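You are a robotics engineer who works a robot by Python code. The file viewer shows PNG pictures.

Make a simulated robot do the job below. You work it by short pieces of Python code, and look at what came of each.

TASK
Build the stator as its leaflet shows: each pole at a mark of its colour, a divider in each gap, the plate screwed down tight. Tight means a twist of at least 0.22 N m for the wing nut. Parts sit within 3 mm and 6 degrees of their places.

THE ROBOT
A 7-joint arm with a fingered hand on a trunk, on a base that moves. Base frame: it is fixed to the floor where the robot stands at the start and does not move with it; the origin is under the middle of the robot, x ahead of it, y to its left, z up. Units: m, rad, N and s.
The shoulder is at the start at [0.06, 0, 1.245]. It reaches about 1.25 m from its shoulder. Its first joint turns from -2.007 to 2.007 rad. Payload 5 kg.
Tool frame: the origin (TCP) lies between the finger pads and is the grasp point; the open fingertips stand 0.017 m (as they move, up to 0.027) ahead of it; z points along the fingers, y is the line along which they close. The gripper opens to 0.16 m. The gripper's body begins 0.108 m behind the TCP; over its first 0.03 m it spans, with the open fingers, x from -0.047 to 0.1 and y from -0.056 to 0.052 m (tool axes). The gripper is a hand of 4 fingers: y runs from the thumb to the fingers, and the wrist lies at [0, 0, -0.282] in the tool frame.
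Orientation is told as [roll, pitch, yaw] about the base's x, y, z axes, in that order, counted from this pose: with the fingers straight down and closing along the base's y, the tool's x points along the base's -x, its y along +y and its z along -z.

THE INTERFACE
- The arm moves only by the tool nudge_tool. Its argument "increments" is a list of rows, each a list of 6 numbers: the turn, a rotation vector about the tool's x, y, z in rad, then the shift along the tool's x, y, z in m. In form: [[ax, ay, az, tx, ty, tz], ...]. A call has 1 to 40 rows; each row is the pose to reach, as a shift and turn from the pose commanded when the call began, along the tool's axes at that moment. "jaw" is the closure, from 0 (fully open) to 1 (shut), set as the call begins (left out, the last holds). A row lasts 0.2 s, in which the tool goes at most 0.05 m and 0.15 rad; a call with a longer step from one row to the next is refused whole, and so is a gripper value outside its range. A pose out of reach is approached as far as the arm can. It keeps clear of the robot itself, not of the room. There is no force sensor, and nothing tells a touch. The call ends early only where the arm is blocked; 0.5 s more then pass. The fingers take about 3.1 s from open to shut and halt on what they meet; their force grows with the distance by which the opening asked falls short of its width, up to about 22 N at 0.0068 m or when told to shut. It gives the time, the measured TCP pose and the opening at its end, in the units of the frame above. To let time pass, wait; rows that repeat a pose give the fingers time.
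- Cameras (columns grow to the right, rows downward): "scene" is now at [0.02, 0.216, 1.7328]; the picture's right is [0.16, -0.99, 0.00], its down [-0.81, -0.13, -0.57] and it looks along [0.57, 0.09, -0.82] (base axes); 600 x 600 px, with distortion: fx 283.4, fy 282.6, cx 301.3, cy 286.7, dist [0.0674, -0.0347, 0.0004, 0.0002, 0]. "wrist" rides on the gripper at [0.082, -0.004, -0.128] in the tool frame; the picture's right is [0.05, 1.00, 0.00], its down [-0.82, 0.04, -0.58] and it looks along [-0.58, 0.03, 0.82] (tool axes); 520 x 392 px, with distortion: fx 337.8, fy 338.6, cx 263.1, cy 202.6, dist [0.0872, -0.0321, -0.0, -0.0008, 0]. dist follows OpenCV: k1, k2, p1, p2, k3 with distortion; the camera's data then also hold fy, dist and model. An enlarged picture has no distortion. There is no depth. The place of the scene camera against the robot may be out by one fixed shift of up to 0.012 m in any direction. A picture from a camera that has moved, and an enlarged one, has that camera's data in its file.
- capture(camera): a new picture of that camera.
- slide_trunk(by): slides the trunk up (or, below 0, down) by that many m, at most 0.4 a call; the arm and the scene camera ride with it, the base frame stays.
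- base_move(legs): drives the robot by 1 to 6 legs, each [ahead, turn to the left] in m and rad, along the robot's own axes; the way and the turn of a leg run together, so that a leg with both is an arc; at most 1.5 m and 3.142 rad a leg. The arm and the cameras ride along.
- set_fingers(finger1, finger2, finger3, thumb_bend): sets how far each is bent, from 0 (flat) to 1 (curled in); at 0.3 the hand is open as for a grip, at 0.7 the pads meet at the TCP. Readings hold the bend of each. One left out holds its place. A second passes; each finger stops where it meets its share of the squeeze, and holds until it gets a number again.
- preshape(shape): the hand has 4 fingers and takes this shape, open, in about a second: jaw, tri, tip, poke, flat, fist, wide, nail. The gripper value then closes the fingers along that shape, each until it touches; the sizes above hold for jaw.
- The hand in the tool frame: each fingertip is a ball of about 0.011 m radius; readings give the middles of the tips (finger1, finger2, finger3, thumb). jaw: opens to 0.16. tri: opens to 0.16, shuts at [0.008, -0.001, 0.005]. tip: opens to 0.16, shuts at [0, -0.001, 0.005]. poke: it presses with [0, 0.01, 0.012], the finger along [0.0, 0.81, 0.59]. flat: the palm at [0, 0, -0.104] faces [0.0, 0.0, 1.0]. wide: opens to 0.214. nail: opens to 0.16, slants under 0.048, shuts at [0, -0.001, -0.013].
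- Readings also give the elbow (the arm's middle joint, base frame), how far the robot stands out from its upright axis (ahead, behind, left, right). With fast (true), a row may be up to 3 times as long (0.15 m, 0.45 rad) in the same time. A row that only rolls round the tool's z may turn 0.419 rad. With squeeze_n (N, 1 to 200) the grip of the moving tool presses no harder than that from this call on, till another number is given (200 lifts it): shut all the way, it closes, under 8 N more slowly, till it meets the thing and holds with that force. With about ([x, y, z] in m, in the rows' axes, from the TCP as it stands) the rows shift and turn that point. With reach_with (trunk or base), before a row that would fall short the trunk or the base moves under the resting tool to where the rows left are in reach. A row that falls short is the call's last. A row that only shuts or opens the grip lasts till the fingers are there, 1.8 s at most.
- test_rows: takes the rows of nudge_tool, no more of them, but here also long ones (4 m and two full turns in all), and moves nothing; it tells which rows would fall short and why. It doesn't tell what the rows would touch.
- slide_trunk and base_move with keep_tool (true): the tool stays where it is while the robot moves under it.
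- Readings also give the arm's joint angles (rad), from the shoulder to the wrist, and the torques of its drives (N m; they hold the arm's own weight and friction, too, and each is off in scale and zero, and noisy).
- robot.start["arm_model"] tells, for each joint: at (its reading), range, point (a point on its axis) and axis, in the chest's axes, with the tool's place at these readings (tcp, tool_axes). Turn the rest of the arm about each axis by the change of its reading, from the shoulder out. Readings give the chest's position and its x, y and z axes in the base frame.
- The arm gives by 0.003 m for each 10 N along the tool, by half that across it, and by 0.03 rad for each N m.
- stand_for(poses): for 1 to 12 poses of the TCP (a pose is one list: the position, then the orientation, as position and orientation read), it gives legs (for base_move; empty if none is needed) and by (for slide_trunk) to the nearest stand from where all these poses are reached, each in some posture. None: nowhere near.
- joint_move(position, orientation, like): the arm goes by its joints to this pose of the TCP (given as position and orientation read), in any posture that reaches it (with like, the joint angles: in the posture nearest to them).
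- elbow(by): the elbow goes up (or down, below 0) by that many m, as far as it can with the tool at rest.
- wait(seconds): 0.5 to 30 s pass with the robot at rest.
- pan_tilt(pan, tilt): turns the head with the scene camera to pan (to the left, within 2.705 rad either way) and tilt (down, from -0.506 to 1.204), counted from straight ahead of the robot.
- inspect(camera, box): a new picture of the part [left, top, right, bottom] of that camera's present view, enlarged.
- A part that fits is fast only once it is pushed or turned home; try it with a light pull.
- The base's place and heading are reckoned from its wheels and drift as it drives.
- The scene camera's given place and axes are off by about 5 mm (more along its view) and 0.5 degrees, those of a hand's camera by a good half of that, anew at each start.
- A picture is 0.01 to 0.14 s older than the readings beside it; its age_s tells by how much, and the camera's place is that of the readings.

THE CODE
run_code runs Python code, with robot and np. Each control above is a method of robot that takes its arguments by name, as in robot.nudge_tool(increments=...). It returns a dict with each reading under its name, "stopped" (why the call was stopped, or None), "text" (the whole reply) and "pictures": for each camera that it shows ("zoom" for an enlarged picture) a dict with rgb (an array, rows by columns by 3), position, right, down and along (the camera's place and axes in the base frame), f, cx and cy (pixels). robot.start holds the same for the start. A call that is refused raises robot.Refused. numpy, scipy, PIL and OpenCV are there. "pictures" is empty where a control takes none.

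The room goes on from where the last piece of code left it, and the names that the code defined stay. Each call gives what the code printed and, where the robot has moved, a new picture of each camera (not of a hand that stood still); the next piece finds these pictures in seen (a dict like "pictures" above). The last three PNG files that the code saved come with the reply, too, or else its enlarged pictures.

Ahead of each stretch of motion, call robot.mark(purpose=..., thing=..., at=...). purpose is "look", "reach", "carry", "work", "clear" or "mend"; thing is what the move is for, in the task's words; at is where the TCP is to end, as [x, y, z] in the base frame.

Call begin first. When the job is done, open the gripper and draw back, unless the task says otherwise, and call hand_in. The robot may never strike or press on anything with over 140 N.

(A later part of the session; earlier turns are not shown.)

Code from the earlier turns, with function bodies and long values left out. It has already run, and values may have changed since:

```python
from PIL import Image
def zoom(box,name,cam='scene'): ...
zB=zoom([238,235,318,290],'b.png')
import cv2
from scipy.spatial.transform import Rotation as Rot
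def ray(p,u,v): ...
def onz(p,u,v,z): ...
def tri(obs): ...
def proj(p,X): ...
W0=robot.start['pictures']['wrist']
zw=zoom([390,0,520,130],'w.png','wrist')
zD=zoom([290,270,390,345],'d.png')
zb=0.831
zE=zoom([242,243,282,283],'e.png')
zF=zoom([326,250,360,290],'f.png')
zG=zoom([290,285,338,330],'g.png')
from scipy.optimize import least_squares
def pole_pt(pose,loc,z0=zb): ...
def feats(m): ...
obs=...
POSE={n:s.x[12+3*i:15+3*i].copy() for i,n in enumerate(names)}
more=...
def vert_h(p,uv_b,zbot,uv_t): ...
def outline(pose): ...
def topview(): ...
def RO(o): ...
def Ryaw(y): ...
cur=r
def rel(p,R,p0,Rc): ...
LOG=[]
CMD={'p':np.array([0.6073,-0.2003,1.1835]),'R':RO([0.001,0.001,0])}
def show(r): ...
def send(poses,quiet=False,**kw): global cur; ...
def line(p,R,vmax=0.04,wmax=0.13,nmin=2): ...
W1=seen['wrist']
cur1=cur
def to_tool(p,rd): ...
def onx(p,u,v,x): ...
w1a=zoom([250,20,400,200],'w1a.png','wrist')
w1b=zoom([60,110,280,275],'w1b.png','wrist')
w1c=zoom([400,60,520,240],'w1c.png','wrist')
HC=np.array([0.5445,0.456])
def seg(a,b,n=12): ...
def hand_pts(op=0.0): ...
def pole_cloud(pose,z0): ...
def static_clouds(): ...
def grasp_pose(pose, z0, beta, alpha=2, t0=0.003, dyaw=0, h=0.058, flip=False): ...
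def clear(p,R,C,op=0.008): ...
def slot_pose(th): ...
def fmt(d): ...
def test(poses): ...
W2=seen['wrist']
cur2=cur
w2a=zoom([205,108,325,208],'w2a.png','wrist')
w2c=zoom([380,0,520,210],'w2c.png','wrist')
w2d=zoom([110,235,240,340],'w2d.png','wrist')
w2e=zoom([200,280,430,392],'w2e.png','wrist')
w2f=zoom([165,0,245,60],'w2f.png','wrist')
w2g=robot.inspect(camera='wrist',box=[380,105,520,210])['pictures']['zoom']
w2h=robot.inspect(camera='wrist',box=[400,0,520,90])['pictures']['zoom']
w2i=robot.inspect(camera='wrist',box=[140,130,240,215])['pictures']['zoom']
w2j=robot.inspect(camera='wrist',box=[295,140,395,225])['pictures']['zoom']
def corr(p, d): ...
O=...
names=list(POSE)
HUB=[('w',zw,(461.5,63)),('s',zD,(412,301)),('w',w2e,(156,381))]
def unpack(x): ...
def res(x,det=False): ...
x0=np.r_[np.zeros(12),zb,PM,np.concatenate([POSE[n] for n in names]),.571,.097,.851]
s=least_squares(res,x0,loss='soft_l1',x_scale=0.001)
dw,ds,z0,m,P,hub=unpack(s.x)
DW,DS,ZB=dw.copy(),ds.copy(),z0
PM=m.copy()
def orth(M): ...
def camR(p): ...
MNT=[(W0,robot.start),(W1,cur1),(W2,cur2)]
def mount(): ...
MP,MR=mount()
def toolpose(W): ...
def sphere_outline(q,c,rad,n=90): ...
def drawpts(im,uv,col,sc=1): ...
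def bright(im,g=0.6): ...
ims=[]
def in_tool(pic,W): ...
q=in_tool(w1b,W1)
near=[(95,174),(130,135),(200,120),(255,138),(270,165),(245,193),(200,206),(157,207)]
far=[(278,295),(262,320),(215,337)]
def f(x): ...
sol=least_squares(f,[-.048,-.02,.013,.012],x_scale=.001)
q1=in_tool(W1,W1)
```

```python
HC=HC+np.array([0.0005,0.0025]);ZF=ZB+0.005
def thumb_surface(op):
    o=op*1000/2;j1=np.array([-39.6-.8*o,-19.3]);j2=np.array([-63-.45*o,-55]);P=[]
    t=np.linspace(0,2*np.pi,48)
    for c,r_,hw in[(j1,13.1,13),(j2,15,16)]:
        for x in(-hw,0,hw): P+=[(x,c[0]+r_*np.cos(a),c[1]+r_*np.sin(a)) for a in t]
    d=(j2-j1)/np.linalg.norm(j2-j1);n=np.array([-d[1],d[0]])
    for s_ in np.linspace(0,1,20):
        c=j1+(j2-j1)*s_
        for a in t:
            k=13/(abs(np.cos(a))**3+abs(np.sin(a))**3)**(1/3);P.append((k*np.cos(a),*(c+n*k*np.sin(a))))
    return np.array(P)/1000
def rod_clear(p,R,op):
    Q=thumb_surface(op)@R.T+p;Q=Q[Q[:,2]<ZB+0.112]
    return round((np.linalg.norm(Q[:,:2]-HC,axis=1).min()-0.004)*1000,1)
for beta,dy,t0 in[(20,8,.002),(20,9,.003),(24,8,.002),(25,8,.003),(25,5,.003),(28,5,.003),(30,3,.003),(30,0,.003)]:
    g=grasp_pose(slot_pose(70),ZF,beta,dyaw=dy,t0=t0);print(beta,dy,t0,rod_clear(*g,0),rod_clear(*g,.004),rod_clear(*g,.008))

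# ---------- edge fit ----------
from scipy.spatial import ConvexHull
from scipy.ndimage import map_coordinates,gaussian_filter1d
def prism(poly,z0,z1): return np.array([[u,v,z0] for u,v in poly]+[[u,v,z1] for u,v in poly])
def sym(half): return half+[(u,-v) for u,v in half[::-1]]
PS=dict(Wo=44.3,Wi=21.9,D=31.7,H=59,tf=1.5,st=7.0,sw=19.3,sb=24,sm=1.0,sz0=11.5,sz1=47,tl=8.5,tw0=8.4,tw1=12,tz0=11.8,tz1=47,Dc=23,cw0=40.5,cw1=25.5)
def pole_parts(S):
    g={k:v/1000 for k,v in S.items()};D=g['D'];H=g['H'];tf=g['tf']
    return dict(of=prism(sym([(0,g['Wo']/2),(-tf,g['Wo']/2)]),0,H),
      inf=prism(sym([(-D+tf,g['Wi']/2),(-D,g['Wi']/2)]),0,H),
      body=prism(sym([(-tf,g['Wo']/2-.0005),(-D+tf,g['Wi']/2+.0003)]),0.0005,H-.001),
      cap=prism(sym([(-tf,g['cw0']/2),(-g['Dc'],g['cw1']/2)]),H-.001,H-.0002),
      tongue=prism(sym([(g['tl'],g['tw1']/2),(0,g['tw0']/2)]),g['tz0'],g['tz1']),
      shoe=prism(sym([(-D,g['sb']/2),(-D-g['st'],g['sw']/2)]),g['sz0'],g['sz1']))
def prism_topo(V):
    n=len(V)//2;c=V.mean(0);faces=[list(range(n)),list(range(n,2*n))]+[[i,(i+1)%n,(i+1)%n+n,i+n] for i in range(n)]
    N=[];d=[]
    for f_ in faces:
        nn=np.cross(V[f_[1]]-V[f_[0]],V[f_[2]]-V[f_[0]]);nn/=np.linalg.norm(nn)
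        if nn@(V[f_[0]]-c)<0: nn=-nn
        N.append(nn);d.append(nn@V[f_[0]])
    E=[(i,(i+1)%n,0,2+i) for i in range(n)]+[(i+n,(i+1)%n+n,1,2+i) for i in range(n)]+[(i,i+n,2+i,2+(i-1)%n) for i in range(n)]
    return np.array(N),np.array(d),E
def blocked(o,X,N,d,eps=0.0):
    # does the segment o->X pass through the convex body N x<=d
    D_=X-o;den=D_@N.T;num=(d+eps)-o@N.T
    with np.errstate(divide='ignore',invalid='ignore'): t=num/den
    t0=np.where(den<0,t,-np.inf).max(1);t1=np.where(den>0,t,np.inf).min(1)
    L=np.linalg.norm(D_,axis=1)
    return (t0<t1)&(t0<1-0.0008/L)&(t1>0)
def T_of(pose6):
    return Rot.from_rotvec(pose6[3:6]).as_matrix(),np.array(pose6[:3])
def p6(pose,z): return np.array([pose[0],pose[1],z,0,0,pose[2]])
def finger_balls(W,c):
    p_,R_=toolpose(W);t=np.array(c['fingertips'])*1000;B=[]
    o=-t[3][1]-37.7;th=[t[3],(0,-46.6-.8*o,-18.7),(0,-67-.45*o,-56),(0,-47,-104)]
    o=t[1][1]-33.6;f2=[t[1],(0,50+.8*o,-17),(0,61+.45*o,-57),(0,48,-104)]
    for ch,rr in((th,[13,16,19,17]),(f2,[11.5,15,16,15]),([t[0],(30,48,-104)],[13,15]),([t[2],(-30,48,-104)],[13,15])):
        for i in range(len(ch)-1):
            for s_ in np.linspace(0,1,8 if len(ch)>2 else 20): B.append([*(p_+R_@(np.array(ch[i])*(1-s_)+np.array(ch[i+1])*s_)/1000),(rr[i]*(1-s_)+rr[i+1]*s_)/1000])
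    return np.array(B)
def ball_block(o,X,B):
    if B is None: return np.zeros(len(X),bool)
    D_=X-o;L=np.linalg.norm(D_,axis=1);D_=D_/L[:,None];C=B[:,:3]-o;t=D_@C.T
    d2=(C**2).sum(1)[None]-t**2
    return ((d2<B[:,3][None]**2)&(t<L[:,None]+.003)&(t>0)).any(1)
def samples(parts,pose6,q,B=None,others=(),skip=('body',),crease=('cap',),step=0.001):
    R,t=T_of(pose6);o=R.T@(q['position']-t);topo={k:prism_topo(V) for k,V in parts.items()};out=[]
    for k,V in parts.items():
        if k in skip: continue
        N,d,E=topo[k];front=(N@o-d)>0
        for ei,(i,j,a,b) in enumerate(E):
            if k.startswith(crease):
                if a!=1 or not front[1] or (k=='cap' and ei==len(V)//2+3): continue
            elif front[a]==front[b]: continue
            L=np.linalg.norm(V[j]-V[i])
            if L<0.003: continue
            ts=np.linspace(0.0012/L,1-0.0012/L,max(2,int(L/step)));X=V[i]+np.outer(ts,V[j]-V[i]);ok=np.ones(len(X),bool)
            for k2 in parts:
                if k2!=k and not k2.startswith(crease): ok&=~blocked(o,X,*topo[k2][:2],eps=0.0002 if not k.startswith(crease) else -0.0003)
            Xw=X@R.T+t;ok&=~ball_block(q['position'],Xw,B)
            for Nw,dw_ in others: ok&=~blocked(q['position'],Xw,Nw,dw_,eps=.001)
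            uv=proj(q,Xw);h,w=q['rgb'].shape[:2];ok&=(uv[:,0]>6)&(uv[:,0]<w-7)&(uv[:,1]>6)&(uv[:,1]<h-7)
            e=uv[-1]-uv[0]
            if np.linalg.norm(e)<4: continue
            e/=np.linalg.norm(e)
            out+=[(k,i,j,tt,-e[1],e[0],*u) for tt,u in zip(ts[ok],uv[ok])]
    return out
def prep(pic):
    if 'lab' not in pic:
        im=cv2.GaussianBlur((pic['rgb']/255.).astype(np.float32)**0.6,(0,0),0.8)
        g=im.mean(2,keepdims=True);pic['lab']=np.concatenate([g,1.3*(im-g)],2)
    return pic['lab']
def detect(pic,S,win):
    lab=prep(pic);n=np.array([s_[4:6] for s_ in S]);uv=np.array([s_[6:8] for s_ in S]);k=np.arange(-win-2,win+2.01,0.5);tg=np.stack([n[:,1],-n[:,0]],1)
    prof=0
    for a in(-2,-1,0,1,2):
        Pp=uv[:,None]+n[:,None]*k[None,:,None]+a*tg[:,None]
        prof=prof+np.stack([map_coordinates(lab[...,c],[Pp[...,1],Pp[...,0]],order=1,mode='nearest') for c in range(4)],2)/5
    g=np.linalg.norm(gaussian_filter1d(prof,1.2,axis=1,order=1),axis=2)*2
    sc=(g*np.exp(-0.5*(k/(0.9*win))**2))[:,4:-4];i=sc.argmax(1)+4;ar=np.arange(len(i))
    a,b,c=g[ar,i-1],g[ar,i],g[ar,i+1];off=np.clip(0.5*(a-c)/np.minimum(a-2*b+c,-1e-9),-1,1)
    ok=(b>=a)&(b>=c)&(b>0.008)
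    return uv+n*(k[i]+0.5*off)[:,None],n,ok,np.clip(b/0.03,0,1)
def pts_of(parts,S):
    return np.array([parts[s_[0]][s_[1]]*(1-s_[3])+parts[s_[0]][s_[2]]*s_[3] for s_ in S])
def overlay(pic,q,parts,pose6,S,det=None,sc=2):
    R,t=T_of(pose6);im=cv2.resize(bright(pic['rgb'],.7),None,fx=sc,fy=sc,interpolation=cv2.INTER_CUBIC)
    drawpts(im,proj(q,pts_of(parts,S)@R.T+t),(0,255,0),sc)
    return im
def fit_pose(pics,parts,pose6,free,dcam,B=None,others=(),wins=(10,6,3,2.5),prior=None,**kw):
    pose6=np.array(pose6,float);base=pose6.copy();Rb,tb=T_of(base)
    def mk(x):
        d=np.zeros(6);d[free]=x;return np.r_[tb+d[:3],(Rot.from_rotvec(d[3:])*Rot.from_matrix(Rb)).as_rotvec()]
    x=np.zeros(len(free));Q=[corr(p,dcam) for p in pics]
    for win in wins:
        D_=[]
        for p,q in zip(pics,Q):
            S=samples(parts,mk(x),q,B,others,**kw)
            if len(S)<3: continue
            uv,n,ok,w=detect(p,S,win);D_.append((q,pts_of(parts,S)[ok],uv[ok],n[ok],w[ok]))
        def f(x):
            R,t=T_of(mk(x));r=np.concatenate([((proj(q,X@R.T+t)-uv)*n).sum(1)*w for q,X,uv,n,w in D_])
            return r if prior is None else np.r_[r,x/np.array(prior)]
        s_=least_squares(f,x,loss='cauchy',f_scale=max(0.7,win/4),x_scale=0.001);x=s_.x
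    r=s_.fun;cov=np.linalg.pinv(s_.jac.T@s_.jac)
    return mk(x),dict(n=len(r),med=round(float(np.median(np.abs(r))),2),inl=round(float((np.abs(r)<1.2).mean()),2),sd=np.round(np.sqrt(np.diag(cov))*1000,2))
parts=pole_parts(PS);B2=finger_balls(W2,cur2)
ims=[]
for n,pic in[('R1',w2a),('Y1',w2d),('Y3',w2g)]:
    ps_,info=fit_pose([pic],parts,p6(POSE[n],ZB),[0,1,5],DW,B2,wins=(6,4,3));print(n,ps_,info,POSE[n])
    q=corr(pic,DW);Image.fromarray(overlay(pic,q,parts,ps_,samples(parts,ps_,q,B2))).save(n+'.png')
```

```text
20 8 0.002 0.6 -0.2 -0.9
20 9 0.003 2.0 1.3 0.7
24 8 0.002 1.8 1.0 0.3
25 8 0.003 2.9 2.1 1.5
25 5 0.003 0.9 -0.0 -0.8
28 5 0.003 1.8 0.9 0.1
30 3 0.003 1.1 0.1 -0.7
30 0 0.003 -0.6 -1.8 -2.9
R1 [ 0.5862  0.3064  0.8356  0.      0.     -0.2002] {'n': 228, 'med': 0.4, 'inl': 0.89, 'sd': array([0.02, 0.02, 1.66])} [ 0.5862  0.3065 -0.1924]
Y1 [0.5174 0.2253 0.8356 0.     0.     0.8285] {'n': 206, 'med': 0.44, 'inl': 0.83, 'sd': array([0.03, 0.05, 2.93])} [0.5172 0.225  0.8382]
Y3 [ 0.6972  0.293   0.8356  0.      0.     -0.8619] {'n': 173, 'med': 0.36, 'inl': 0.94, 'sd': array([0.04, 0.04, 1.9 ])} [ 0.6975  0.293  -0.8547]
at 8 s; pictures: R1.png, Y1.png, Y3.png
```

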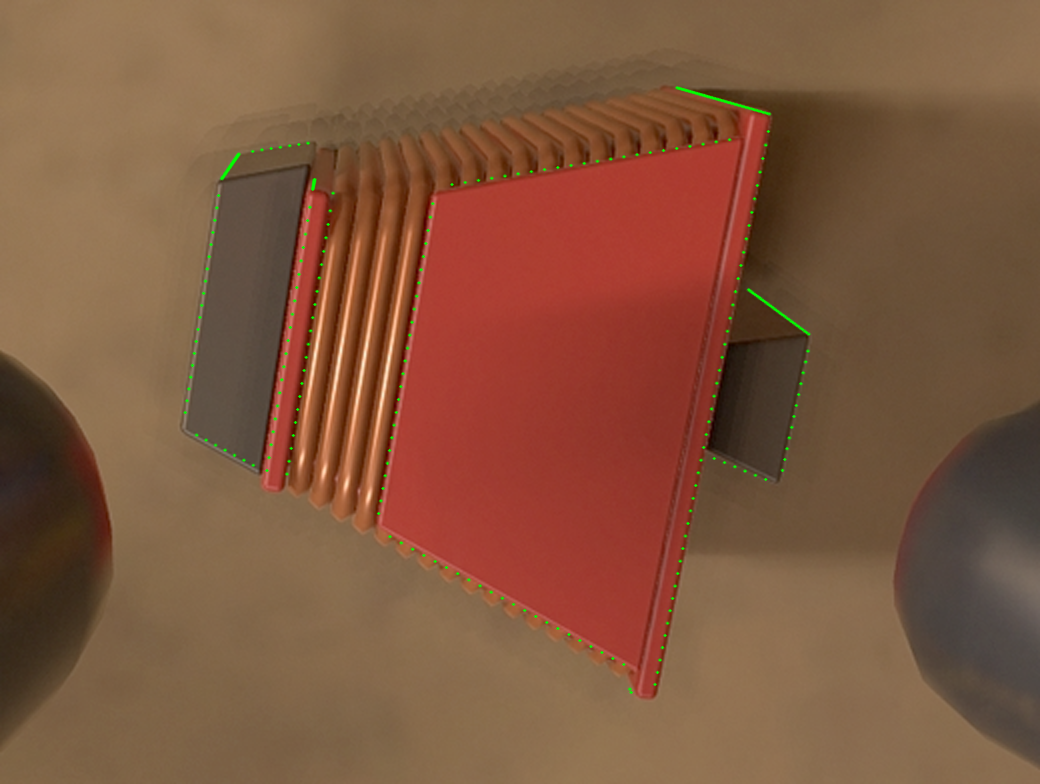

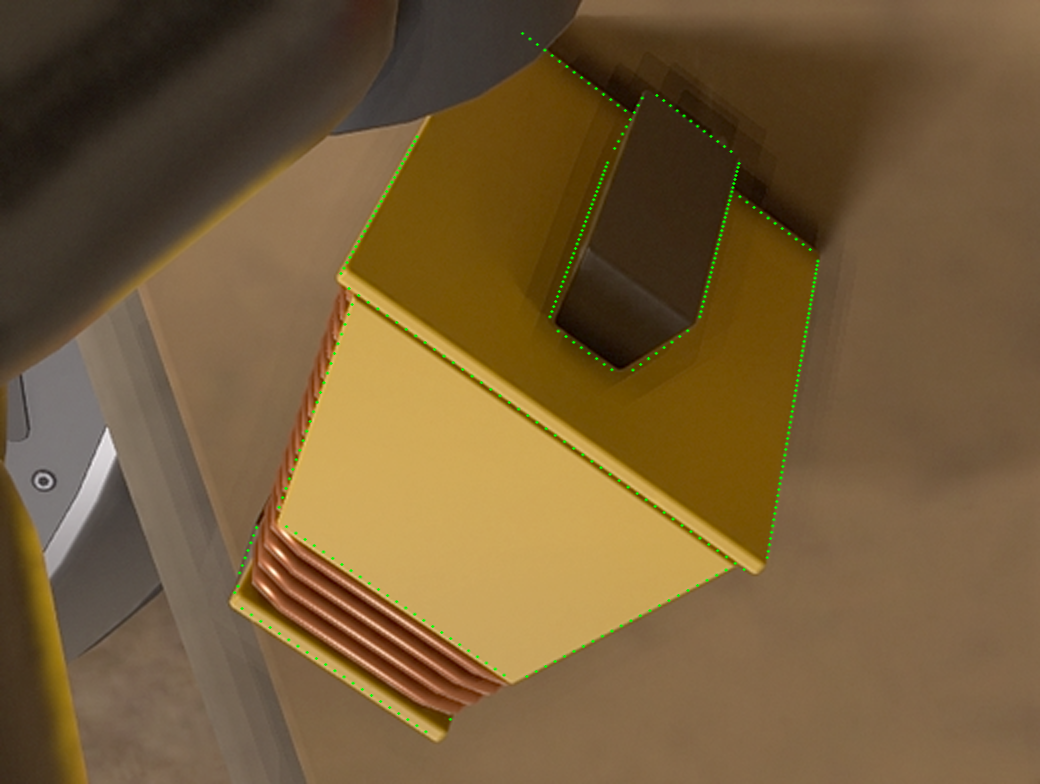

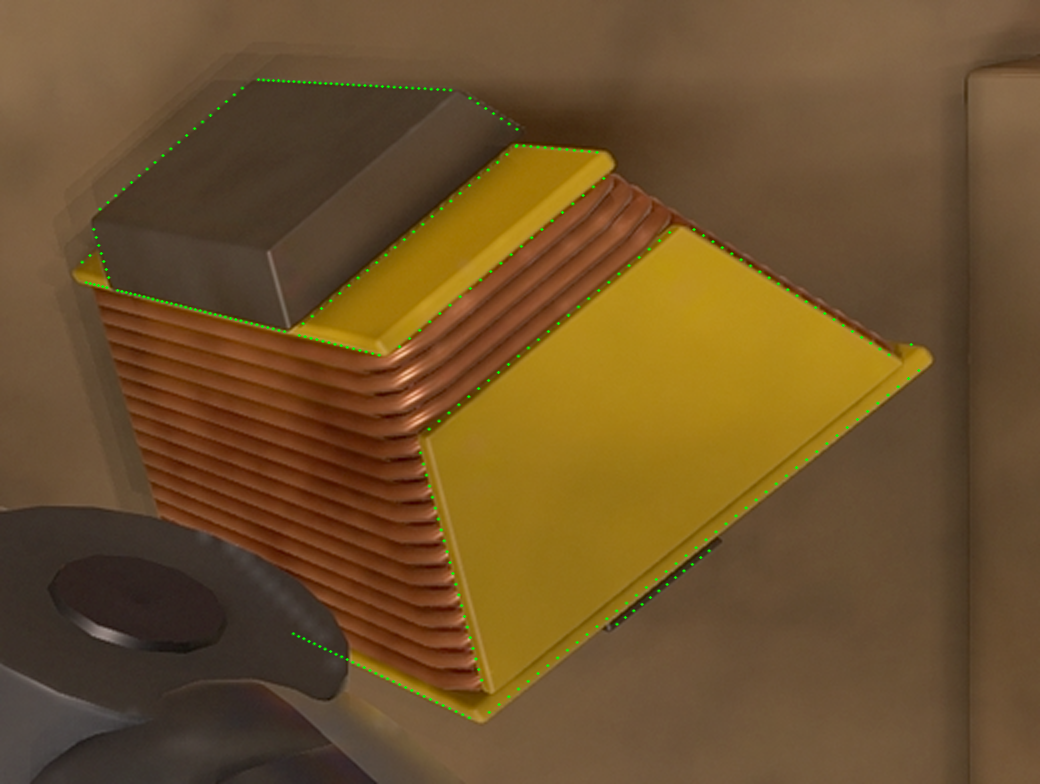

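```python
_samples=samples
def samples(parts,pose6,q,B=None,others=(),**kw):
    S=_samples(parts,pose6,q,B,others,**kw)
    return [s_ for s_ in S if not(s_[0]=='of' and {s_[1],s_[2]}=={5,6})]
def world_hull(pose6,parts):
    R,t=T_of(pose6);out=[]
    for k in('body','tongue','shoe','of','inf'):
        N,d,_=prism_topo(parts[k]@R.T+t);out.append((N,d))
    return out
B1=finger_balls(W1,cur1)
EV=[('w',w2a,B2,['R1']),('w',w2d,B2,['Y1']),('w',w2g,B2,['Y3']),('w',w2h,B2,['B3']),('w',w2e,B2,['B2']),('w',w1a,B1,['B2','R3']),('w',w1c,B1,['Y3','Y2','B3']),
    ('s',zG,None,['R1','Y1']),('s',zE,None,['B1','R2']),('s',zF,None,['B2','R3']),('s',zB,None,['Y2','B3','Y3'])]
keys=list(PS)
def up_(x): return x[:6],x[6:12],x[12],dict(zip(keys,x[13:13+len(keys)]*1000)),x[13+len(keys):].reshape(9,3)
x=np.r_[DW,DS,ZB,np.array([PS[k] for k in keys])/1000,np.concatenate([POSE[n] for n in names])];xs0=x.copy()
for win in(4,3,2.5):
    dw,ds,z0,S_,P=up_(x);pa=pole_parts(S_);D_=[]
    for c,pic,B,ns in EV:
        q=corr(pic,dw if c=='w' else ds)
        for n in ns:
            oth=sum([world_hull(p6(P[j],z0),pa) for j in range(9) if names[j]!=n],[])
            S=samples(pa,p6(P[names.index(n)],z0),q,B,oth,step=.0015)
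            if len(S)<3: continue
            uv,nn,ok,w=detect(pic,S,win);S=[s_ for s_,o in zip(S,ok) if o]
            idx=[(list(pa).index(s_[0])*8+s_[1],list(pa).index(s_[0])*8+s_[2],s_[3]) for s_ in S]
            D_.append((c,pic,names.index(n),np.array(idx),uv[ok],nn[ok],w[ok]*(1 if c=='w' else .5)))
    def f(x,det=False):
        dw,ds,z0,S_,P=up_(x);V=np.vstack(list(pole_parts(S_).values()));r=[]
        for c,pic,i,idx,uv,nn,w in D_:
            X=V[idx[:,0].astype(int)]*(1-idx[:,2:])+V[idx[:,1].astype(int)]*idx[:,2:]
            e=((proj(corr(pic,dw if c=='w' else ds),pole_pt(P[i],X,z0))-uv)*nn).sum(1);r.append(e*w)
            if det: print(c,names[i],len(e),np.round(np.median(np.abs(e)),2),end=' | ')
        r.append(dw/[.002,.002,.002,.005,.005,.005]);r.append((x[13:13+len(keys)]-xs0[13:13+len(keys)])/.002)
        return np.concatenate(r)
    sol=least_squares(f,x,loss='cauchy',f_scale=0.7,x_scale=.001);x=sol.x
f(x,True);dw,ds,z0,S_,P=up_(x);sd=np.sqrt(np.diag(np.linalg.pinv(sol.jac.T@sol.jac)))
print('\ndw',dw*1000,sd[:6]*1000,'\nds',ds*1000,'z0',z0,sd[12]);print({k:round(float(v),2) for k,v in S_.items()});print(P-np.array([POSE[n] for n in names]))
```

```text
w R1 181 0.2 | w Y1 151 0.36 | w Y3 169 0.16 | w B3 107 0.12 | w B2 45 0.45 | w B2 167 0.1 | w R3 196 0.18 | w Y3 224 0.14 | w Y2 211 0.19 | w B3 63 0.49 | s R1 183 0.18 | s Y1 173 0.36 | s B1 234 0.17 | s R2 180 0.4 | s B2 153 0.24 | s R3 141 0.17 | s Y2 186 0.18 | s B3 197 0.42 | s Y3 164 0.19 | 
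dw [  2.1892  -2.0357  -0.3965  -2.1084 -10.1203  15.5479] [0.6089 1.203  2.2527 0.6688 1.5947 3.358 ] 
ds [-23.9471 -10.6781  -8.5367  -4.784   20.0215   6.8059] z0 0.8353322418629711 0.0025162940272185305
{'Wo': 44.29, 'Wi': 21.97, 'D': 32.33, 'H': 59.35, 'tf': 1.79, 'st': 6.79, 'sw': 19.58, 'sb': 24.43, 'sm': 1.0, 'sz0': 11.85, 'sz1': 47.39, 'tl': 8.22, 'tw0': 7.48, 'tw1': 11.75, 'tz0': 11.53, 'tz1': 47.3, 'Dc': 23.4, 'cw0': 40.83, 'cw1': 25.16}
[[-0.0006  0.0033 -0.0221]
 [ 0.0012  0.0021 -0.0216]
 [ 0.0042  0.0002 -0.0068]
 [ 0.0028 -0.0013 -0.0042]
 [-0.0017  0.0003 -0.012 ]
 [-0.0012 -0.0001 -0.0036]
 [ 0.0015 -0.0015 -0.03  ]
 [ 0.0025 -0.     -0.023 ]
 [ 0.0007  0.0001 -0.017 ]]
at 8 s; pictures: none, as the robot has not moved
```

```python
PS=dict(S_)
def ball_edges(pic,W,c,fi,a0,a1,win=8):
    p_,R_=toolpose(W);q=corr(pic,DW);C=p_+R_@np.array(c['fingertips'][fi]);uv=sphere_outline(q,C,0.011,120);cc=proj(q,C)[0]
    n=(uv-cc)/np.linalg.norm(uv-cc,axis=1)[:,None];a=np.degrees(np.arctan2(-n[:,1],n[:,0]))%360;h,w=pic['rgb'].shape[:2]
    k=(a>a0)&(a<a1)&(uv[:,0]>8)&(uv[:,0]<w-8)&(uv[:,1]>8)&(uv[:,1]<h-8)
    S=[(0,0,0,0,*nn,*u) for nn,u in zip(n[k],uv[k])];d,n,ok,w=detect(pic,S,win);return d[ok]
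def ball_fit(pic,W,c,fi,uv):
    q=in_tool(pic,W);Dr=np.array([ray(q,*u)[1] for u in uv]);o=q['position']
    def f(x): C=x[:3]-o;return (np.sqrt(np.maximum((C@C)-(Dr@C)**2,0))-x[3])*1000
    x0=np.r_[c['fingertips'][fi],.011]
    s_=least_squares(lambda y:f(np.r_[x0[0],y]),x0[1:],loss='cauchy',f_scale=.2,x_scale=.001);return s_.x*1000,np.round(np.median(np.abs(s_.fun)),2)
FE=[]
for pic,W,c,fi,a0,a1,win in[(w2j,W2,cur2,1,80,235,14),(w1c,W1,cur1,1,80,235,8),(W0,W0,robot.start,1,100,200,4),(W0,W0,robot.start,0,90,200,4),(W0,W0,robot.start,2,100,200,4)]:
    uv=ball_edges(pic,W,c,fi,a0,a1,win);FE.append((pic,W,c,fi,uv));print(c['fingertips'][fi],ball_fit(pic,W,c,fi,uv),len(uv))
VW=[W0,W1,W2]
def vidx(pic): return [i for i,W in enumerate(VW) if np.allclose(W['position'],pic['position'])][0]
nx=len(x);x2=np.r_[x,np.zeros(18),np.zeros(2*len(FE)),.011]
def f2(xx,det=False):
    x=xx[:nx];E=xx[nx:nx+18].reshape(3,6);dw,ds,z0,S_,P=up_(x);V=np.vstack(list(pole_parts(S_).values()));r=[]
    def cam(c,pic): return corr(pic,dw+E[vidx(pic)]) if c=='w' else corr(pic,ds)
    for c,pic,i,idx,uv,nn,w in D_:
        X=V[idx[:,0].astype(int)]*(1-idx[:,2:])+V[idx[:,1].astype(int)]*idx[:,2:]
        e=((proj(cam(c,pic),pole_pt(P[i],X,z0))-uv)*nn).sum(1);r.append(e*w*.6)
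        if det: print(c,names[i],len(e),np.round(np.median(np.abs(e)),2),end=' | ')
    for k,(pic,W,c,fi,uv) in enumerate(FE):
        p_,R_=toolpose(W);q=corr(pic,dw);dn=xx[nx+18+2*k:nx+20+2*k];C=p_+R_@(np.array([[.03,0,-.03][fi],*(np.array(c['fingertips'][fi][1:])+dn)]))-q['position']
        Dr=np.array([ray(q,*u)[1] for u in uv[::3]]);r.append((np.sqrt(np.maximum(C@C-(Dr@C)**2,0))-xx[-1])/.0004);r.append(dn/.0005)
    r=np.concatenate(r);r=np.sign(r)*0.7*np.sqrt(np.log1p((r/.7)**2))
    return np.r_[r,dw/[.002,.002,.003,.004,.004,.004],(E/[.0005,.0005,.0005,.001,.001,.001]).ravel(),(x[13:13+len(keys)]-xs0[13:13+len(keys)])/.002,(xx[-1]-.011)/.0005]
sol=least_squares(f2,x2,x_scale=.001);f2(sol.x,True);dw,ds,z0,S_,P=up_(sol.x[:nx]);sd=np.sqrt(np.diag(np.linalg.pinv(sol.jac.T@sol.jac)))
print('\ndw',dw*1000,sd[:6]*1000,'\nds',ds*1000,'z0',z0,sd[12]);print({k:round(float(v),2) for k,v in S_.items()});print(sol.x[nx:nx+18].reshape(3,6)*1000,sol.x[nx+18:]*1000)
```

```text
[0.0, 0.0326, 0.0063] (array([33.8957,  6.1856, 10.9011]), np.float64(0.09)) 37
[0.0001, 0.0336, 0.0059] (array([35.5728,  4.948 , 11.5198]), np.float64(0.2)) 22
[0.0001, 0.0896, 0.0071] (array([116.8359,  14.6514,  32.4699]), np.float64(0.19)) 8
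[0.0302, 0.0907, 0.006] (array([93.6205,  8.7598, 10.7171]), np.float64(0.01)) 12
[-0.0302, 0.0902, 0.0069] (array([90.5778,  6.1278,  9.6817]), np.float64(0.0)) 2
w R1 181 0.31 | w Y1 151 0.34 | w Y3 169 0.23 | w B3 107 0.12 | w B2 45 0.21 | w B2 167 0.13 | w R3 196 0.24 | w Y3 224 0.12 | w Y2 211 0.21 | w B3 63 0.27 | s R1 183 0.22 | s Y1 173 0.25 | s B1 234 0.16 | s R2 180 0.42 | s B2 153 0.24 | s R3 141 0.11 | s Y2 186 0.23 | s B3 197 0.28 | s Y3 164 0.17 | 
dw [-0.8803  0.3595  0.1214 -0.4733 -2.738   1.4893] [0.6645 0.3581 1.4296 1.1602 1.5585 2.6504] 
ds [-13.048   -6.9481 -15.8591  -3.347   10.8203  -6.3569] z0 0.8333281753783878 0.001430381603523749
{'Wo': 44.64, 'Wi': 22.16, 'D': 32.6, 'H': 59.79, 'tf': 1.81, 'st': 6.79, 'sw': 19.79, 'sb': 24.66, 'sm': 1.0, 'sz0': 11.88, 'sz1': 47.71, 'tl': 8.29, 'tw0': 7.44, 'tw1': 11.9, 'tz0': 11.64, 'tz1': 47.68, 'Dc': 23.61, 'cw0': 41.19, 'cw1': 25.39}
[[ 0.      0.     -0.      0.      0.      0.    ]
 [ 0.0598 -0.2654 -0.2385  0.3276  0.1556  1.6433]
 [ 0.3572 -0.0443  0.0514 -0.1516  0.0368 -1.657 ]] [ 0.2577  0.0022  0.2035 -0.0204 -0.0427  0.0117  0.0073  0.071   0.2499
 -0.0259 10.8101]
at 8 s; pictures: none, as the robot has not moved
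```

```python
DW,DS,ZB=dw.copy(),ds.copy(),z0;PS=dict(S_);parts=pole_parts(PS)
for i,n in enumerate(names): POSE[n]=P[i].copy()
PM=np.array([PS[k] for k in('Wo','Wi','D','H','st','sw','sz0','sz1','tl','tw1','tz0','tz1')])/1000
q=corr(w2f,DW);zt=ZB+0.053
sl=[onz(q,*uv,zt) for uv in[(195,39),(315,38),(173,154),(346,152),(99,168),(423,164),(106,271),(426,268)]]
print('slot mouth',np.linalg.norm(sl[0]-sl[1]),'back',np.linalg.norm(sl[2]-sl[3]),'depth',np.linalg.norm((sl[0]+sl[1]-sl[2]-sl[3])/2),'mark',np.linalg.norm(sl[4]-sl[5]),np.linalg.norm((sl[4]+sl[5]-sl[6]-sl[7])/2),np.linalg.norm((sl[4]+sl[5]-sl[2]-sl[3])/2),(sl[0]+sl[1])/2)
def anchor(W):
    p_,R_=toolpose(W);print('anchor: true-cmd',np.round((p_-CMD['p'])*1000,2),np.round(np.degrees(Rot.from_matrix(R_@CMD['R'].T).as_rotvec()),2));CMD['p'],CMD['R']=p_,R_
ps_,info=fit_pose([w2a],parts,p6(POSE['R1'],ZB),[0,1,5],DW,B2,wins=(6,4,3));print(ps_,info,POSE['R1'])
ps2,info=fit_pose([w2a],parts,ps_,[0,1,2,3,4,5],DW,B2,wins=(3,2.5));print(ps2,info)
POSE['R1']=ps_[[0,1,5]]
GP=dict(beta=26,dyaw=9,t0=0.002,h=0.0588)
pg,Rg=grasp_pose(POSE['R1'],ZB,**GP)
anchor(W2)
robot.mark(purpose='reach',thing='red pole',at=list(map(float,pg)))
r=send(line(pg,Rg,vmax=0.018,wmax=.05),jaw=0.745)
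```

```text
slot mouth 0.009766864662639462 back 0.014257540192312401 depth 0.008511619047296071 mark 0.02674218316921816 0.007900397124298627 0.0009845593854532883 [0.5408 0.3886 0.8863]
[ 0.5857  0.3064  0.8333  0.      0.     -0.199 ] {'n': 270, 'med': 0.33, 'inl': 0.96, 'sd': array([0.02, 0.02, 1.83])} [ 0.586   0.3065 -0.1974]
[ 0.5858  0.3064  0.8332  0.0001 -0.0015 -0.1996] {'n': 255, 'med': 0.36, 'inl': 0.98, 'sd': array([0.08, 0.05, 0.2 , 1.32, 1.49, 2.  ])}
anchor: true-cmd [-1.5  -0.56  0.14] [-0.08 -0.33  0.1 ]
t 9.6 stop None pos [0.5722, 0.3067, 0.8985] ori [  2.06  26.07 -91.67] open 0.0391 
 meas-cmd mm [1.2 1.4 1.6] rot deg [ 0.09  0.14 -0.18] 
 tips [0.0002, 0.0309, 0.007] [0.0003, -0.0326, 0.0034] q [0.098, 0.829, 0.531, 2.135, 0.48, 0.096, -0.192] tau [-1.3, -34.67, 8.0, -5.08, -0.08, 0.23, -0.05] elbow [0.4527, -0.0159, 1.5543] chest z 1.2442
at 10 s; pictures: scene, wrist
```

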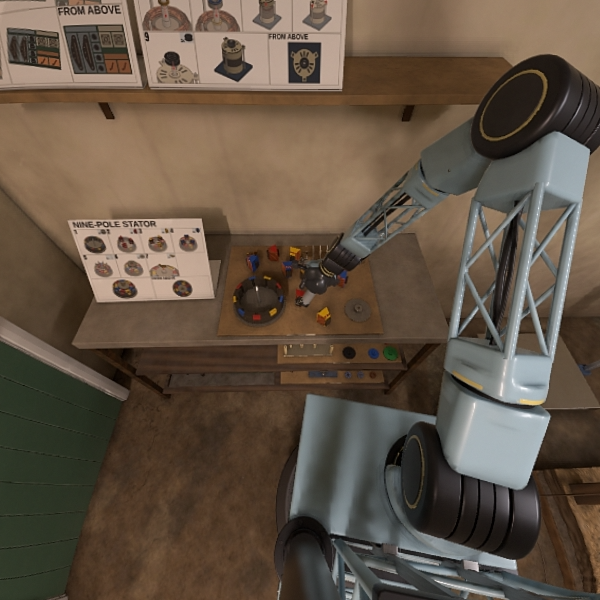

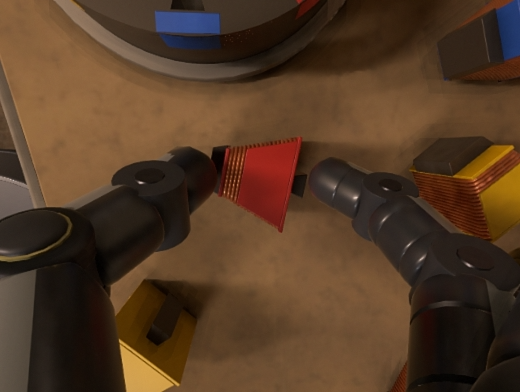

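```python
def wz(box,name=None):
    p=robot.inspect(camera='wrist',box=[int(b) for b in box])['pictures']['zoom']
    if name: Image.fromarray(p['rgb']).save(name)
    return p
def box_of(W,X,pad=10,minw=90):
    uv=proj(corr(W,DW if W['rgb'].shape[1]==520 else DS),X);lo=uv.min(0)-pad;hi=uv.max(0)+pad;h,w=W['rgb'].shape[:2]
    c=(lo+hi)/2;sz=np.maximum(hi-lo,[minw,minw*h/w]);k=max(sz[0]/w,sz[1]/h);sz=np.array([w,h])*min(k,1)
    lo=np.clip(c-sz/2,0,[w,h]-sz);return [*lo,*(lo+sz)]
def verts(parts,pose6): R,t=T_of(pose6);return np.vstack(list(parts.values()))@R.T+t
def in_obj(pose6,X): R,t=T_of(pose6);return (np.atleast_2d(X)-t)@R
W3=seen['wrist'];cur3=cur;MNT.append((W3,cur));B3=finger_balls(W3,cur)
p_,R_=toolpose(W3);print('true-cmd',(p_-CMD['p'])*1000,np.degrees(Rot.from_matrix(R_@CMD['R'].T).as_rotvec()))
w3a=wz(box_of(W3,verts(parts,p6(POSE['R1'],ZB)),pad=22))
ps3,info=fit_pose([w3a],parts,p6(POSE['R1'],ZB),[0,1,2,3,4,5],DW,B3,wins=(8,5,3,2.5));print(ps3,info)
print('tips in pole frame',in_obj(ps3,np.array(cur['fingertips'])[[1,3]]@R_.T+p_)*1000)
q=corr(w3a,DW);im=overlay(w3a,q,parts,ps3,samples(parts,ps3,q,B3))
for fi in(1,3): drawpts(im,sphere_outline(q,p_+R_@np.array(cur['fingertips'][fi]),.011),(0,255,255),2)
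Image.fromarray(im).save('o.png')
w3b=wz([140,0,240,60]);w3c=wz([400,125,520,245]);w3d=wz([100,270,220,392]);w3e=wz([420,0,520,90]);w3f=wz([295,140,395,225])
zM=zoom([280,270,325,315],'m.png')
```

```text
true-cmd [1.765  0.342  0.3418] [ 0.0198  0.1558 -0.0187]
[ 0.5853  0.3051  0.8331 -0.0062 -0.0017 -0.1956] {'n': 190, 'med': 0.2, 'inl': 0.98, 'sd': array([0.31, 0.12, 0.25, 2.63, 5.36, 1.32])}
tips in pole frame [[ 18.0321   5.7703  58.8506]
 [-44.5646  -5.4171  60.1605]]
at 10 s; pictures: o.png, m.png
```

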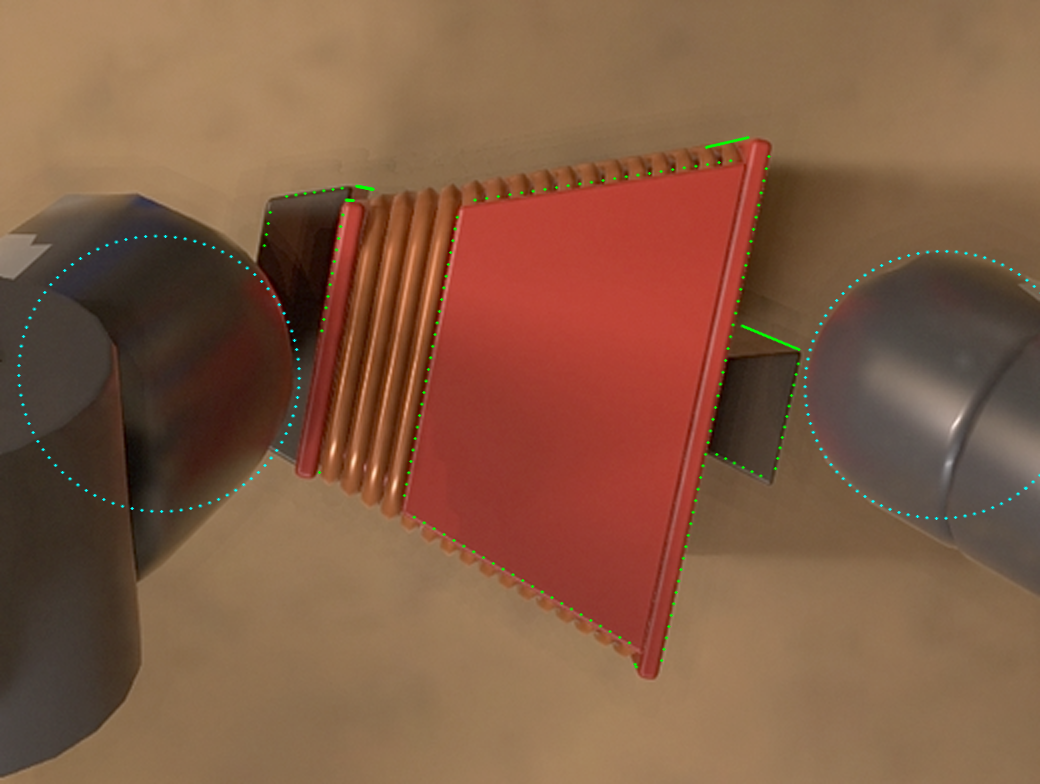

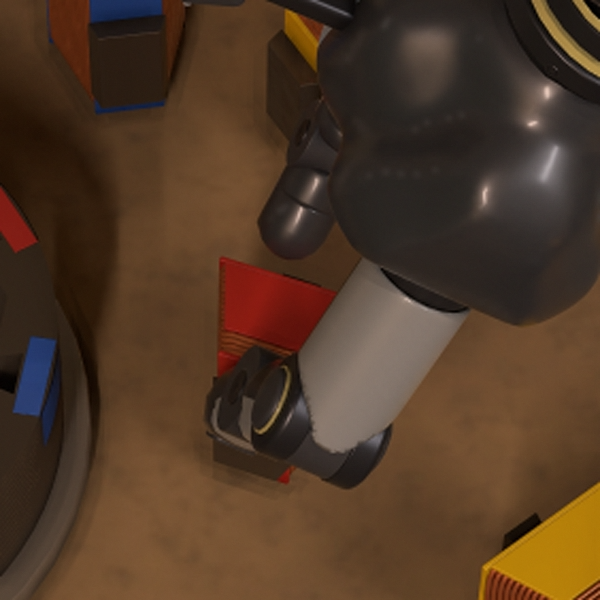

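```python
def pinch_err(ps,W,h=0.0586,t0=0.002):
    p_,R_=toolpose(W);R,t=T_of(ps)
    want=R@np.array([-PM[2]/2,-t0,h])+t
    return want-(p_+R_@np.array([0,-0.0011,0.0052]))
ps3b,info=fit_pose([w3a],parts,p6(ps3[[0,1,5]],ps3[2]),[0,1,2,5],DW,B3,wins=(5,3,2.5));print(ps3b,info)
e=pinch_err(ps3b,W3);print(e*1000)
pt3=toolpose(W3)
r=send([(CMD['p']+e*.6,CMD['R']),(CMD['p']+e,CMD['R'])])
W4=robot.capture(camera='wrist')['pictures']['wrist'];B4=finger_balls(W4,cur);MNT.append((W4,cur))
w4a=wz(box_of(W4,verts(parts,ps3b),pad=22))
ps4,info=fit_pose([w4a],parts,ps3b,[0,1,2,5],DW,B4,wins=(12,8,5,3,2.5));print(ps4,info)
p_,R_=toolpose(W4);print('moved (reading)',(p_-pt3[0])*1000,np.degrees(Rot.from_matrix(R_@pt3[1].T).as_rotvec()),'apparent pole shift',(ps4-ps3b)*1000,'err',pinch_err(ps4,W4)*1000)
print('tips in pole frame',in_obj(ps4,np.array(cur['fingertips'])[[1,3]]@R_.T+p_)*1000)
```

```text
[ 0.5852  0.3053  0.8326  0.      0.     -0.1958] {'n': 188, 'med': 0.17, 'inl': 0.97, 'sd': array([0.03, 0.04, 0.21, 1.22])}
[-3.1115 -1.4775 -1.2969]
t 10.2 stop None pos [0.5701, 0.3056, 0.8966] ori [  2.06  26.07 -91.67] open 0.0391 
 meas-cmd mm [2.2 1.7 1. ] rot deg [ 0.09  0.14 -0.18] 
 tips [0.0002, 0.0309, 0.007] [0.0003, -0.0326, 0.0034] q [0.101, 0.831, 0.534, 2.143, 0.48, 0.087, -0.192] tau [0.38, -33.56, 8.08, -6.56, -0.19, 0.03, 0.01] elbow [0.4553, -0.0163, 1.5533] chest z 1.2442
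[ 0.5853  0.3052  0.8325  0.      0.     -0.2126] {'n': 122, 'med': 0.33, 'inl': 0.94, 'sd': array([0.05, 0.03, 0.39, 1.59])}
moved (reading) [-1.6912  0.7244 -2.6024] [ 0.0086 -0.0019  0.0122] apparent pole shift [  0.103   -0.1265  -0.0685   0.       0.     -16.8578] err [-1.2943 -2.0532  1.2367]
tips in pole frame [[ 15.9374   6.6731  56.8646]
 [-46.4597  -5.5865  58.0974]]
at 10 s; pictures: scene, wrist, 059_zoom.png
```

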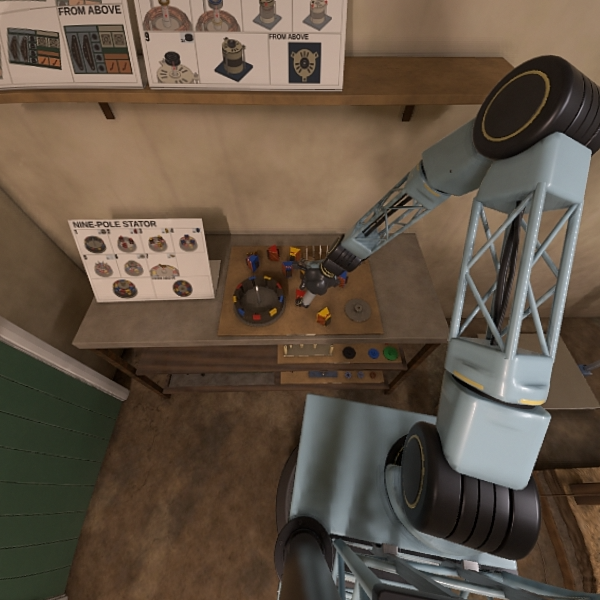

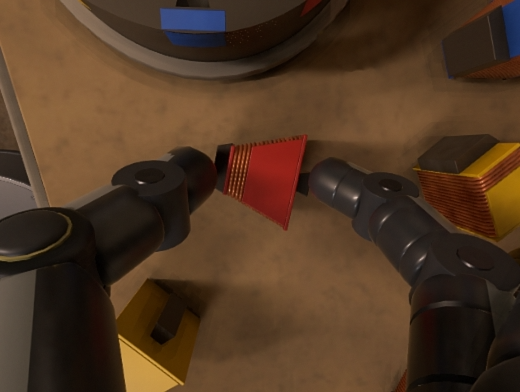

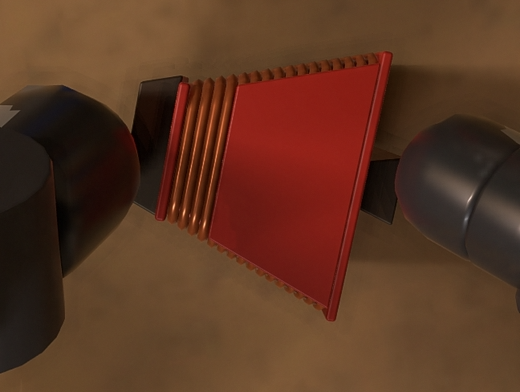

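```python
W4b=seen['wrist'];print(W4b['position'],W4['position'],W4b['age_s'],W4['age_s'],np.abs(W4b['rgb'].astype(int)-W4['rgb']).mean())
w4c=wz([400,125,520,245]);w4d=wz([100,270,220,392]);w4e=wz([420,0,520,90]);w4a2=wz(box_of(W4,verts(parts,ps3b),pad=22));w4b=wz([140,0,240,60])
for n,pics in[('Y3',(w3c,w4c)),('Y1',(w3d,w4d)),('B3',(w3e,w4e)),('R1',(w3a,w4a,w4a2))]:
    for pic in pics:
        ps_,info=fit_pose([pic],parts,p6(POSE[n],ZB),[0,1,2,5],DW,B3,wins=(20,12,8,5,3,2.5));print(n,(ps_-p6(POSE[n],ZB))*1000,info)
print(LOG[-1][2]['joint angles'],LOG[-2][2]['joint angles'],LOG[-1][2]['orientation'],LOG[-2][2]['orientation'])
```

```text
[0.563  0.3243 1.0454] [0.563  0.3243 1.0454] 0.114 0.114 1.0030677655677656
Y3 [ -1.107   -1.4573   0.6264   0.       0.     -11.5639] {'n': 180, 'med': 0.22, 'inl': 0.98, 'sd': array([0.15, 0.04, 0.19, 1.97])}
Y3 [-0.1855  0.3791 -1.5881  0.      0.     -6.5926] {'n': 170, 'med': 0.3, 'inl': 0.98, 'sd': array([0.15, 0.05, 0.16, 2.32])}
Y1 [-1.6366 -1.4951 -0.3382  0.      0.     20.4169] {'n': 136, 'med': 0.23, 'inl': 0.96, 'sd': array([0.07, 0.13, 0.38, 3.31])}
Y1 [-0.6275  0.514  -1.0876  0.      0.     -1.9351] {'n': 127, 'med': 0.2, 'inl': 1.0, 'sd': array([0.05, 0.1 , 0.21, 2.86])}
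B3 [-3.4237 -1.838   4.2639  0.      0.     25.5636] {'n': 104, 'med': 0.13, 'inl': 0.95, 'sd': array([0.13, 0.05, 0.18, 1.59])}
B3 [-3.1786 -0.0176  2.6822  0.      0.     32.8636] {'n': 107, 'med': 0.12, 'inl': 0.97, 'sd': array([0.14, 0.05, 0.22, 1.48])}
R1 [-0.4782 -1.0869 -0.4733  0.      0.      4.0934] {'n': 218, 'med': 0.25, 'inl': 0.96, 'sd': array([0.03, 0.03, 0.22, 1.2 ])}
R1 [ -0.4016  -1.0664  -0.7028   0.       0.     -43.3188] {'n': 101, 'med': 0.19, 'inl': 0.9, 'sd': array([0.08, 0.03, 0.54, 1.58])}
R1 [ 0.0487  0.4623 -1.9754  0.      0.      4.8898] {'n': 174, 'med': 0.18, 'inl': 0.95, 'sd': array([0.03, 0.03, 0.2 , 1.23])}
[0.101, 0.831, 0.534, 2.143, 0.48, 0.087, -0.192] [0.098, 0.829, 0.531, 2.135, 0.48, 0.096, -0.192] [0.036, 0.455, -1.6] [0.036, 0.455, -1.6]
at 10 s; pictures: 063_zoom.png, 064_zoom.png, 065_zoom.png
```

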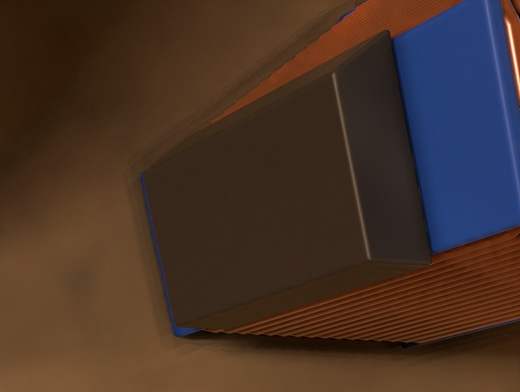

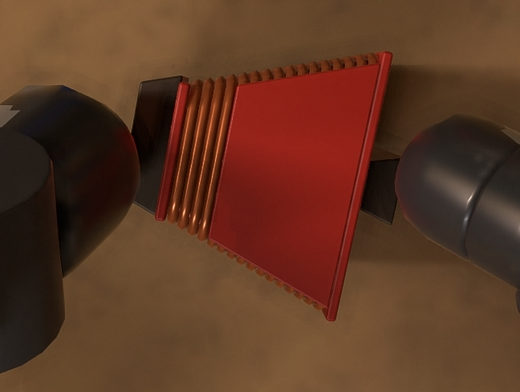

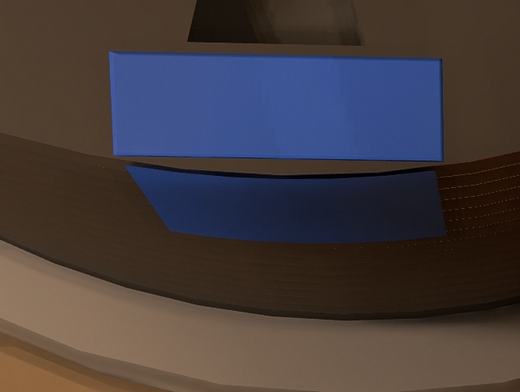

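```python
def coarse(pic,parts,pose6,dcam,B=None,others=(),rng=36,**kw):
    q=corr(pic,dcam);S=samples(parts,pose6,q,B,others,**kw)
    if len(S)<10: return np.array(pose6)
    lab=cv2.GaussianBlur(prep(pic),(0,0),1.5);gx=cv2.Sobel(lab,cv2.CV_32F,1,0)/8;gy=cv2.Sobel(lab,cv2.CV_32F,0,1)/8
    gx=np.pad(gx,((rng+1,rng+1),(rng+1,rng+1),(0,0)));gy=np.pad(gy,((rng+1,rng+1),(rng+1,rng+1),(0,0)))
    sc=np.zeros((2*rng+1,2*rng+1))
    for s_ in S:
        u,v=int(round(s_[6]))+1,int(round(s_[7]))+1
        a=gx[v:v+2*rng+1,u:u+2*rng+1];b=gy[v:v+2*rng+1,u:u+2*rng+1]
        sc+=np.minimum(np.maximum(np.linalg.norm(a*s_[4]+b*s_[5],axis=2)-np.linalg.norm(-a*s_[5]+b*s_[4],axis=2),0),0.02)
    dv,du=np.array(np.unravel_index(sc.argmax(),sc.shape))-rng
    R,t=T_of(pose6);c=pts_of(parts,S).mean(0)@R.T+t;z=(c-q['position'])@q['along']
    out=np.array(pose6,float);out[:3]+=(du*q['right']+dv*q['down'])*z/q['f'];return out
def locate(pic,parts,pose6,B=None,free=(0,1,2,5),dcam=None,others=(),wins=(6,4,3,2.5),rng=36,prior=None,**kw):
    dcam=DW if dcam is None else dcam
    p0=coarse(pic,parts,pose6,dcam,B,others,rng,**kw)
    return fit_pose([pic],parts,p0,list(free),dcam,B,others,wins=wins,prior=prior,**kw)
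# one chain of commanded poses, tied to the mean of all readings
pa,Ra=toolpose(W2);Ga=Ra@LOG[1][1].T;ta=pa-Ga@LOG[1][0]
LOG[:2]=[(Ga@p+ta,Ga@R,d) for p,R,d in LOG[:2]]
READ=[(Ga@np.array([0.6073,-0.2003,1.1835])+ta,Ga@RO([.001,.001,0]),robot.start,W0)]+[(LOG[i][0],LOG[i][1],LOG[i][2],W) for i,W in enumerate([W1,W2,W3,W4])]
def reanchor(verbose=True):
    def f(x):
        G=Rot.from_rotvec(x[3:]).as_matrix();r=[]
        for p,R,d,W in READ:
            p2=G@(p-CMD['p'])+CMD['p']+x[:3];pc,Rc=toolpose(W)
            r+=list((np.array(d['position'])-p2)/.0012)+list((pc-p2)/.0012)+list(Rot.from_matrix(RO(d['orientation'])@(G@R).T).as_rotvec()/.003)+list(Rot.from_matrix(Rc@(G@R).T).as_rotvec()/.003)
        return np.array(r)
    s_=least_squares(f,np.zeros(6),x_scale=.001);x=s_.x;G=Rot.from_rotvec(x[3:]).as_matrix();c=CMD['p'].copy()
    READ[:]=[(G@(p-c)+c+x[:3],G@R,d,W) for p,R,d,W in READ];CMD['p']=c+x[:3];CMD['R']=G@CMD['R']
    if verbose: print('reanchor',x*1000);print(np.round(s_.fun.reshape(-1,12)*np.r_[[1.2]*6,[3]*6],1)[-6:])
reanchor()
for pic,W in((w3a,W3),(w4a,W4),(w4a2,W4)):
    ps4,info=locate(pic,parts,p6(POSE['R1'],ZB),B4);print(ps4,info,'err',pinch_err(ps4,W)*1000)
p_,R_=toolpose(W4);print('tips in pole frame',in_obj(ps4,np.array(cur['fingertips'])[[1,3]]@R_.T+p_)*1000)
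```

```text
reanchor [ 1.0406  0.804   0.2922  1.2259  2.9297 -1.2053]
[[ 0.7 -0.2 -0.6  0.1  1.2 -1.5  0.2  2.9 -0.5  0.9  2.5 -1.1]
 [-1.5 -1.6 -0.   1.2 -0.6  0.2 -2.4  0.4  1.9 -2.9  0.9  0.5]
 [-3.4 -0.8  1.4 -1.2 -0.7 -0.3 -0.9 -2.6 -0.8 -1.2 -2.9  1.2]
 [ 0.1  0.6  1.3  0.7 -0.5  0.1  0.4 -0.4 -1.9 -0.9 -0.2  0.9]
 [ 1.1  0.9  0.7  2.1  1.7 -1.3  0.4 -0.4 -1.9 -0.7 -0.2  1.1]]
[ 0.5852  0.3054  0.833   0.      0.     -0.1928] {'n': 194, 'med': 0.22, 'inl': 0.98, 'sd': array([0.03, 0.03, 0.21, 1.13])} err [-3.1553 -1.4233 -0.8892]
[ 0.5856  0.307   0.8318  0.      0.     -0.1924] {'n': 197, 'med': 0.21, 'inl': 0.96, 'sd': array([0.03, 0.03, 0.19, 1.2 ])} err [-0.997  -0.5788  0.5038]
[ 0.5856  0.307   0.8318  0.      0.     -0.1923] {'n': 190, 'med': 0.21, 'inl': 0.96, 'sd': array([0.03, 0.03, 0.2 , 1.19])} err [-0.9958 -0.5909  0.4796]
tips in pole frame [[ 16.0935   4.5234  57.6217]
 [-46.54    -6.4647  58.8545]]
at 10 s; pictures: none, as the robot has not moved
```

```python
e=pinch_err(ps4,W4)
r=send([(CMD['p']+e,CMD['R'])]*3,jaw=1.0,squeeze_n=5)
def look(reg=True):
    W=robot.capture(camera='wrist')['pictures']['wrist']
    if reg: MNT.append((W,cur));READ.append((CMD['p'].copy(),CMD['R'].copy(),{k:v for k,v in cur.items() if k!='pictures'},{k:v for k,v in W.items() if k not in('rgb','lab')}))
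    return W,finger_balls(W,cur)
def pose_in_tool(ps,W):
    p_,R_=toolpose(W);R,t=T_of(ps);return np.r_[R_.T@(t-p_),Rot.from_matrix(R_.T@R).as_rotvec()]
def tool_to_world(pt,p_,R_):
    R,t=T_of(pt);return np.r_[R_@t+p_,Rot.from_matrix(R_@R).as_rotvec()]
def eul(ps): return np.round(np.degrees(Rot.from_rotvec(ps[3:]).as_euler('xyz')),2)
W5,B5=look()
w5a=wz(box_of(W5,verts(parts,ps4),pad=22))
ps5,info=locate(w5a,parts,ps4,B5,free=(0,1,2,3,4,5));print(ps5,eul(ps5),info)
p_,R_=toolpose(W5);print('tips in pole frame',in_obj(ps5,np.array(cur['fingertips'])[[1,3]]@R_.T+p_)*1000)
```

```text
t 11.3 stop None pos [0.5683, 0.3032, 0.8961] ori [  2.06  26.07 -91.67] open 0.0278 
 meas-cmd mm [ 0.3 -0.9 -0.2] rot deg [ 0.02 -0.02 -0.11] 
 tips [-0.0002, 0.0275, 0.0073] [0.0, -0.0253, 0.0041] q [0.106, 0.831, 0.538, 2.147, 0.478, 0.084, -0.194] tau [-1.28, -33.41, 8.2, -5.04, -0.17, 0.5, -0.05] elbow [0.4542, -0.0199, 1.553] chest z 1.2442
[ 0.5861  0.3066  0.8328  0.0134  0.0054 -0.1905] [  0.73   0.38 -10.91] {'n': 146, 'med': 0.38, 'inl': 1.0, 'sd': array([ 0.81,  0.14,  0.28,  2.52, 13.82,  2.37])}
tips in pole frame [[ 10.2183   1.8818  57.6926]
 [-41.9019  -7.0882  58.7634]]
at 11 s; pictures: scene, wrist, 068_zoom.png
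```

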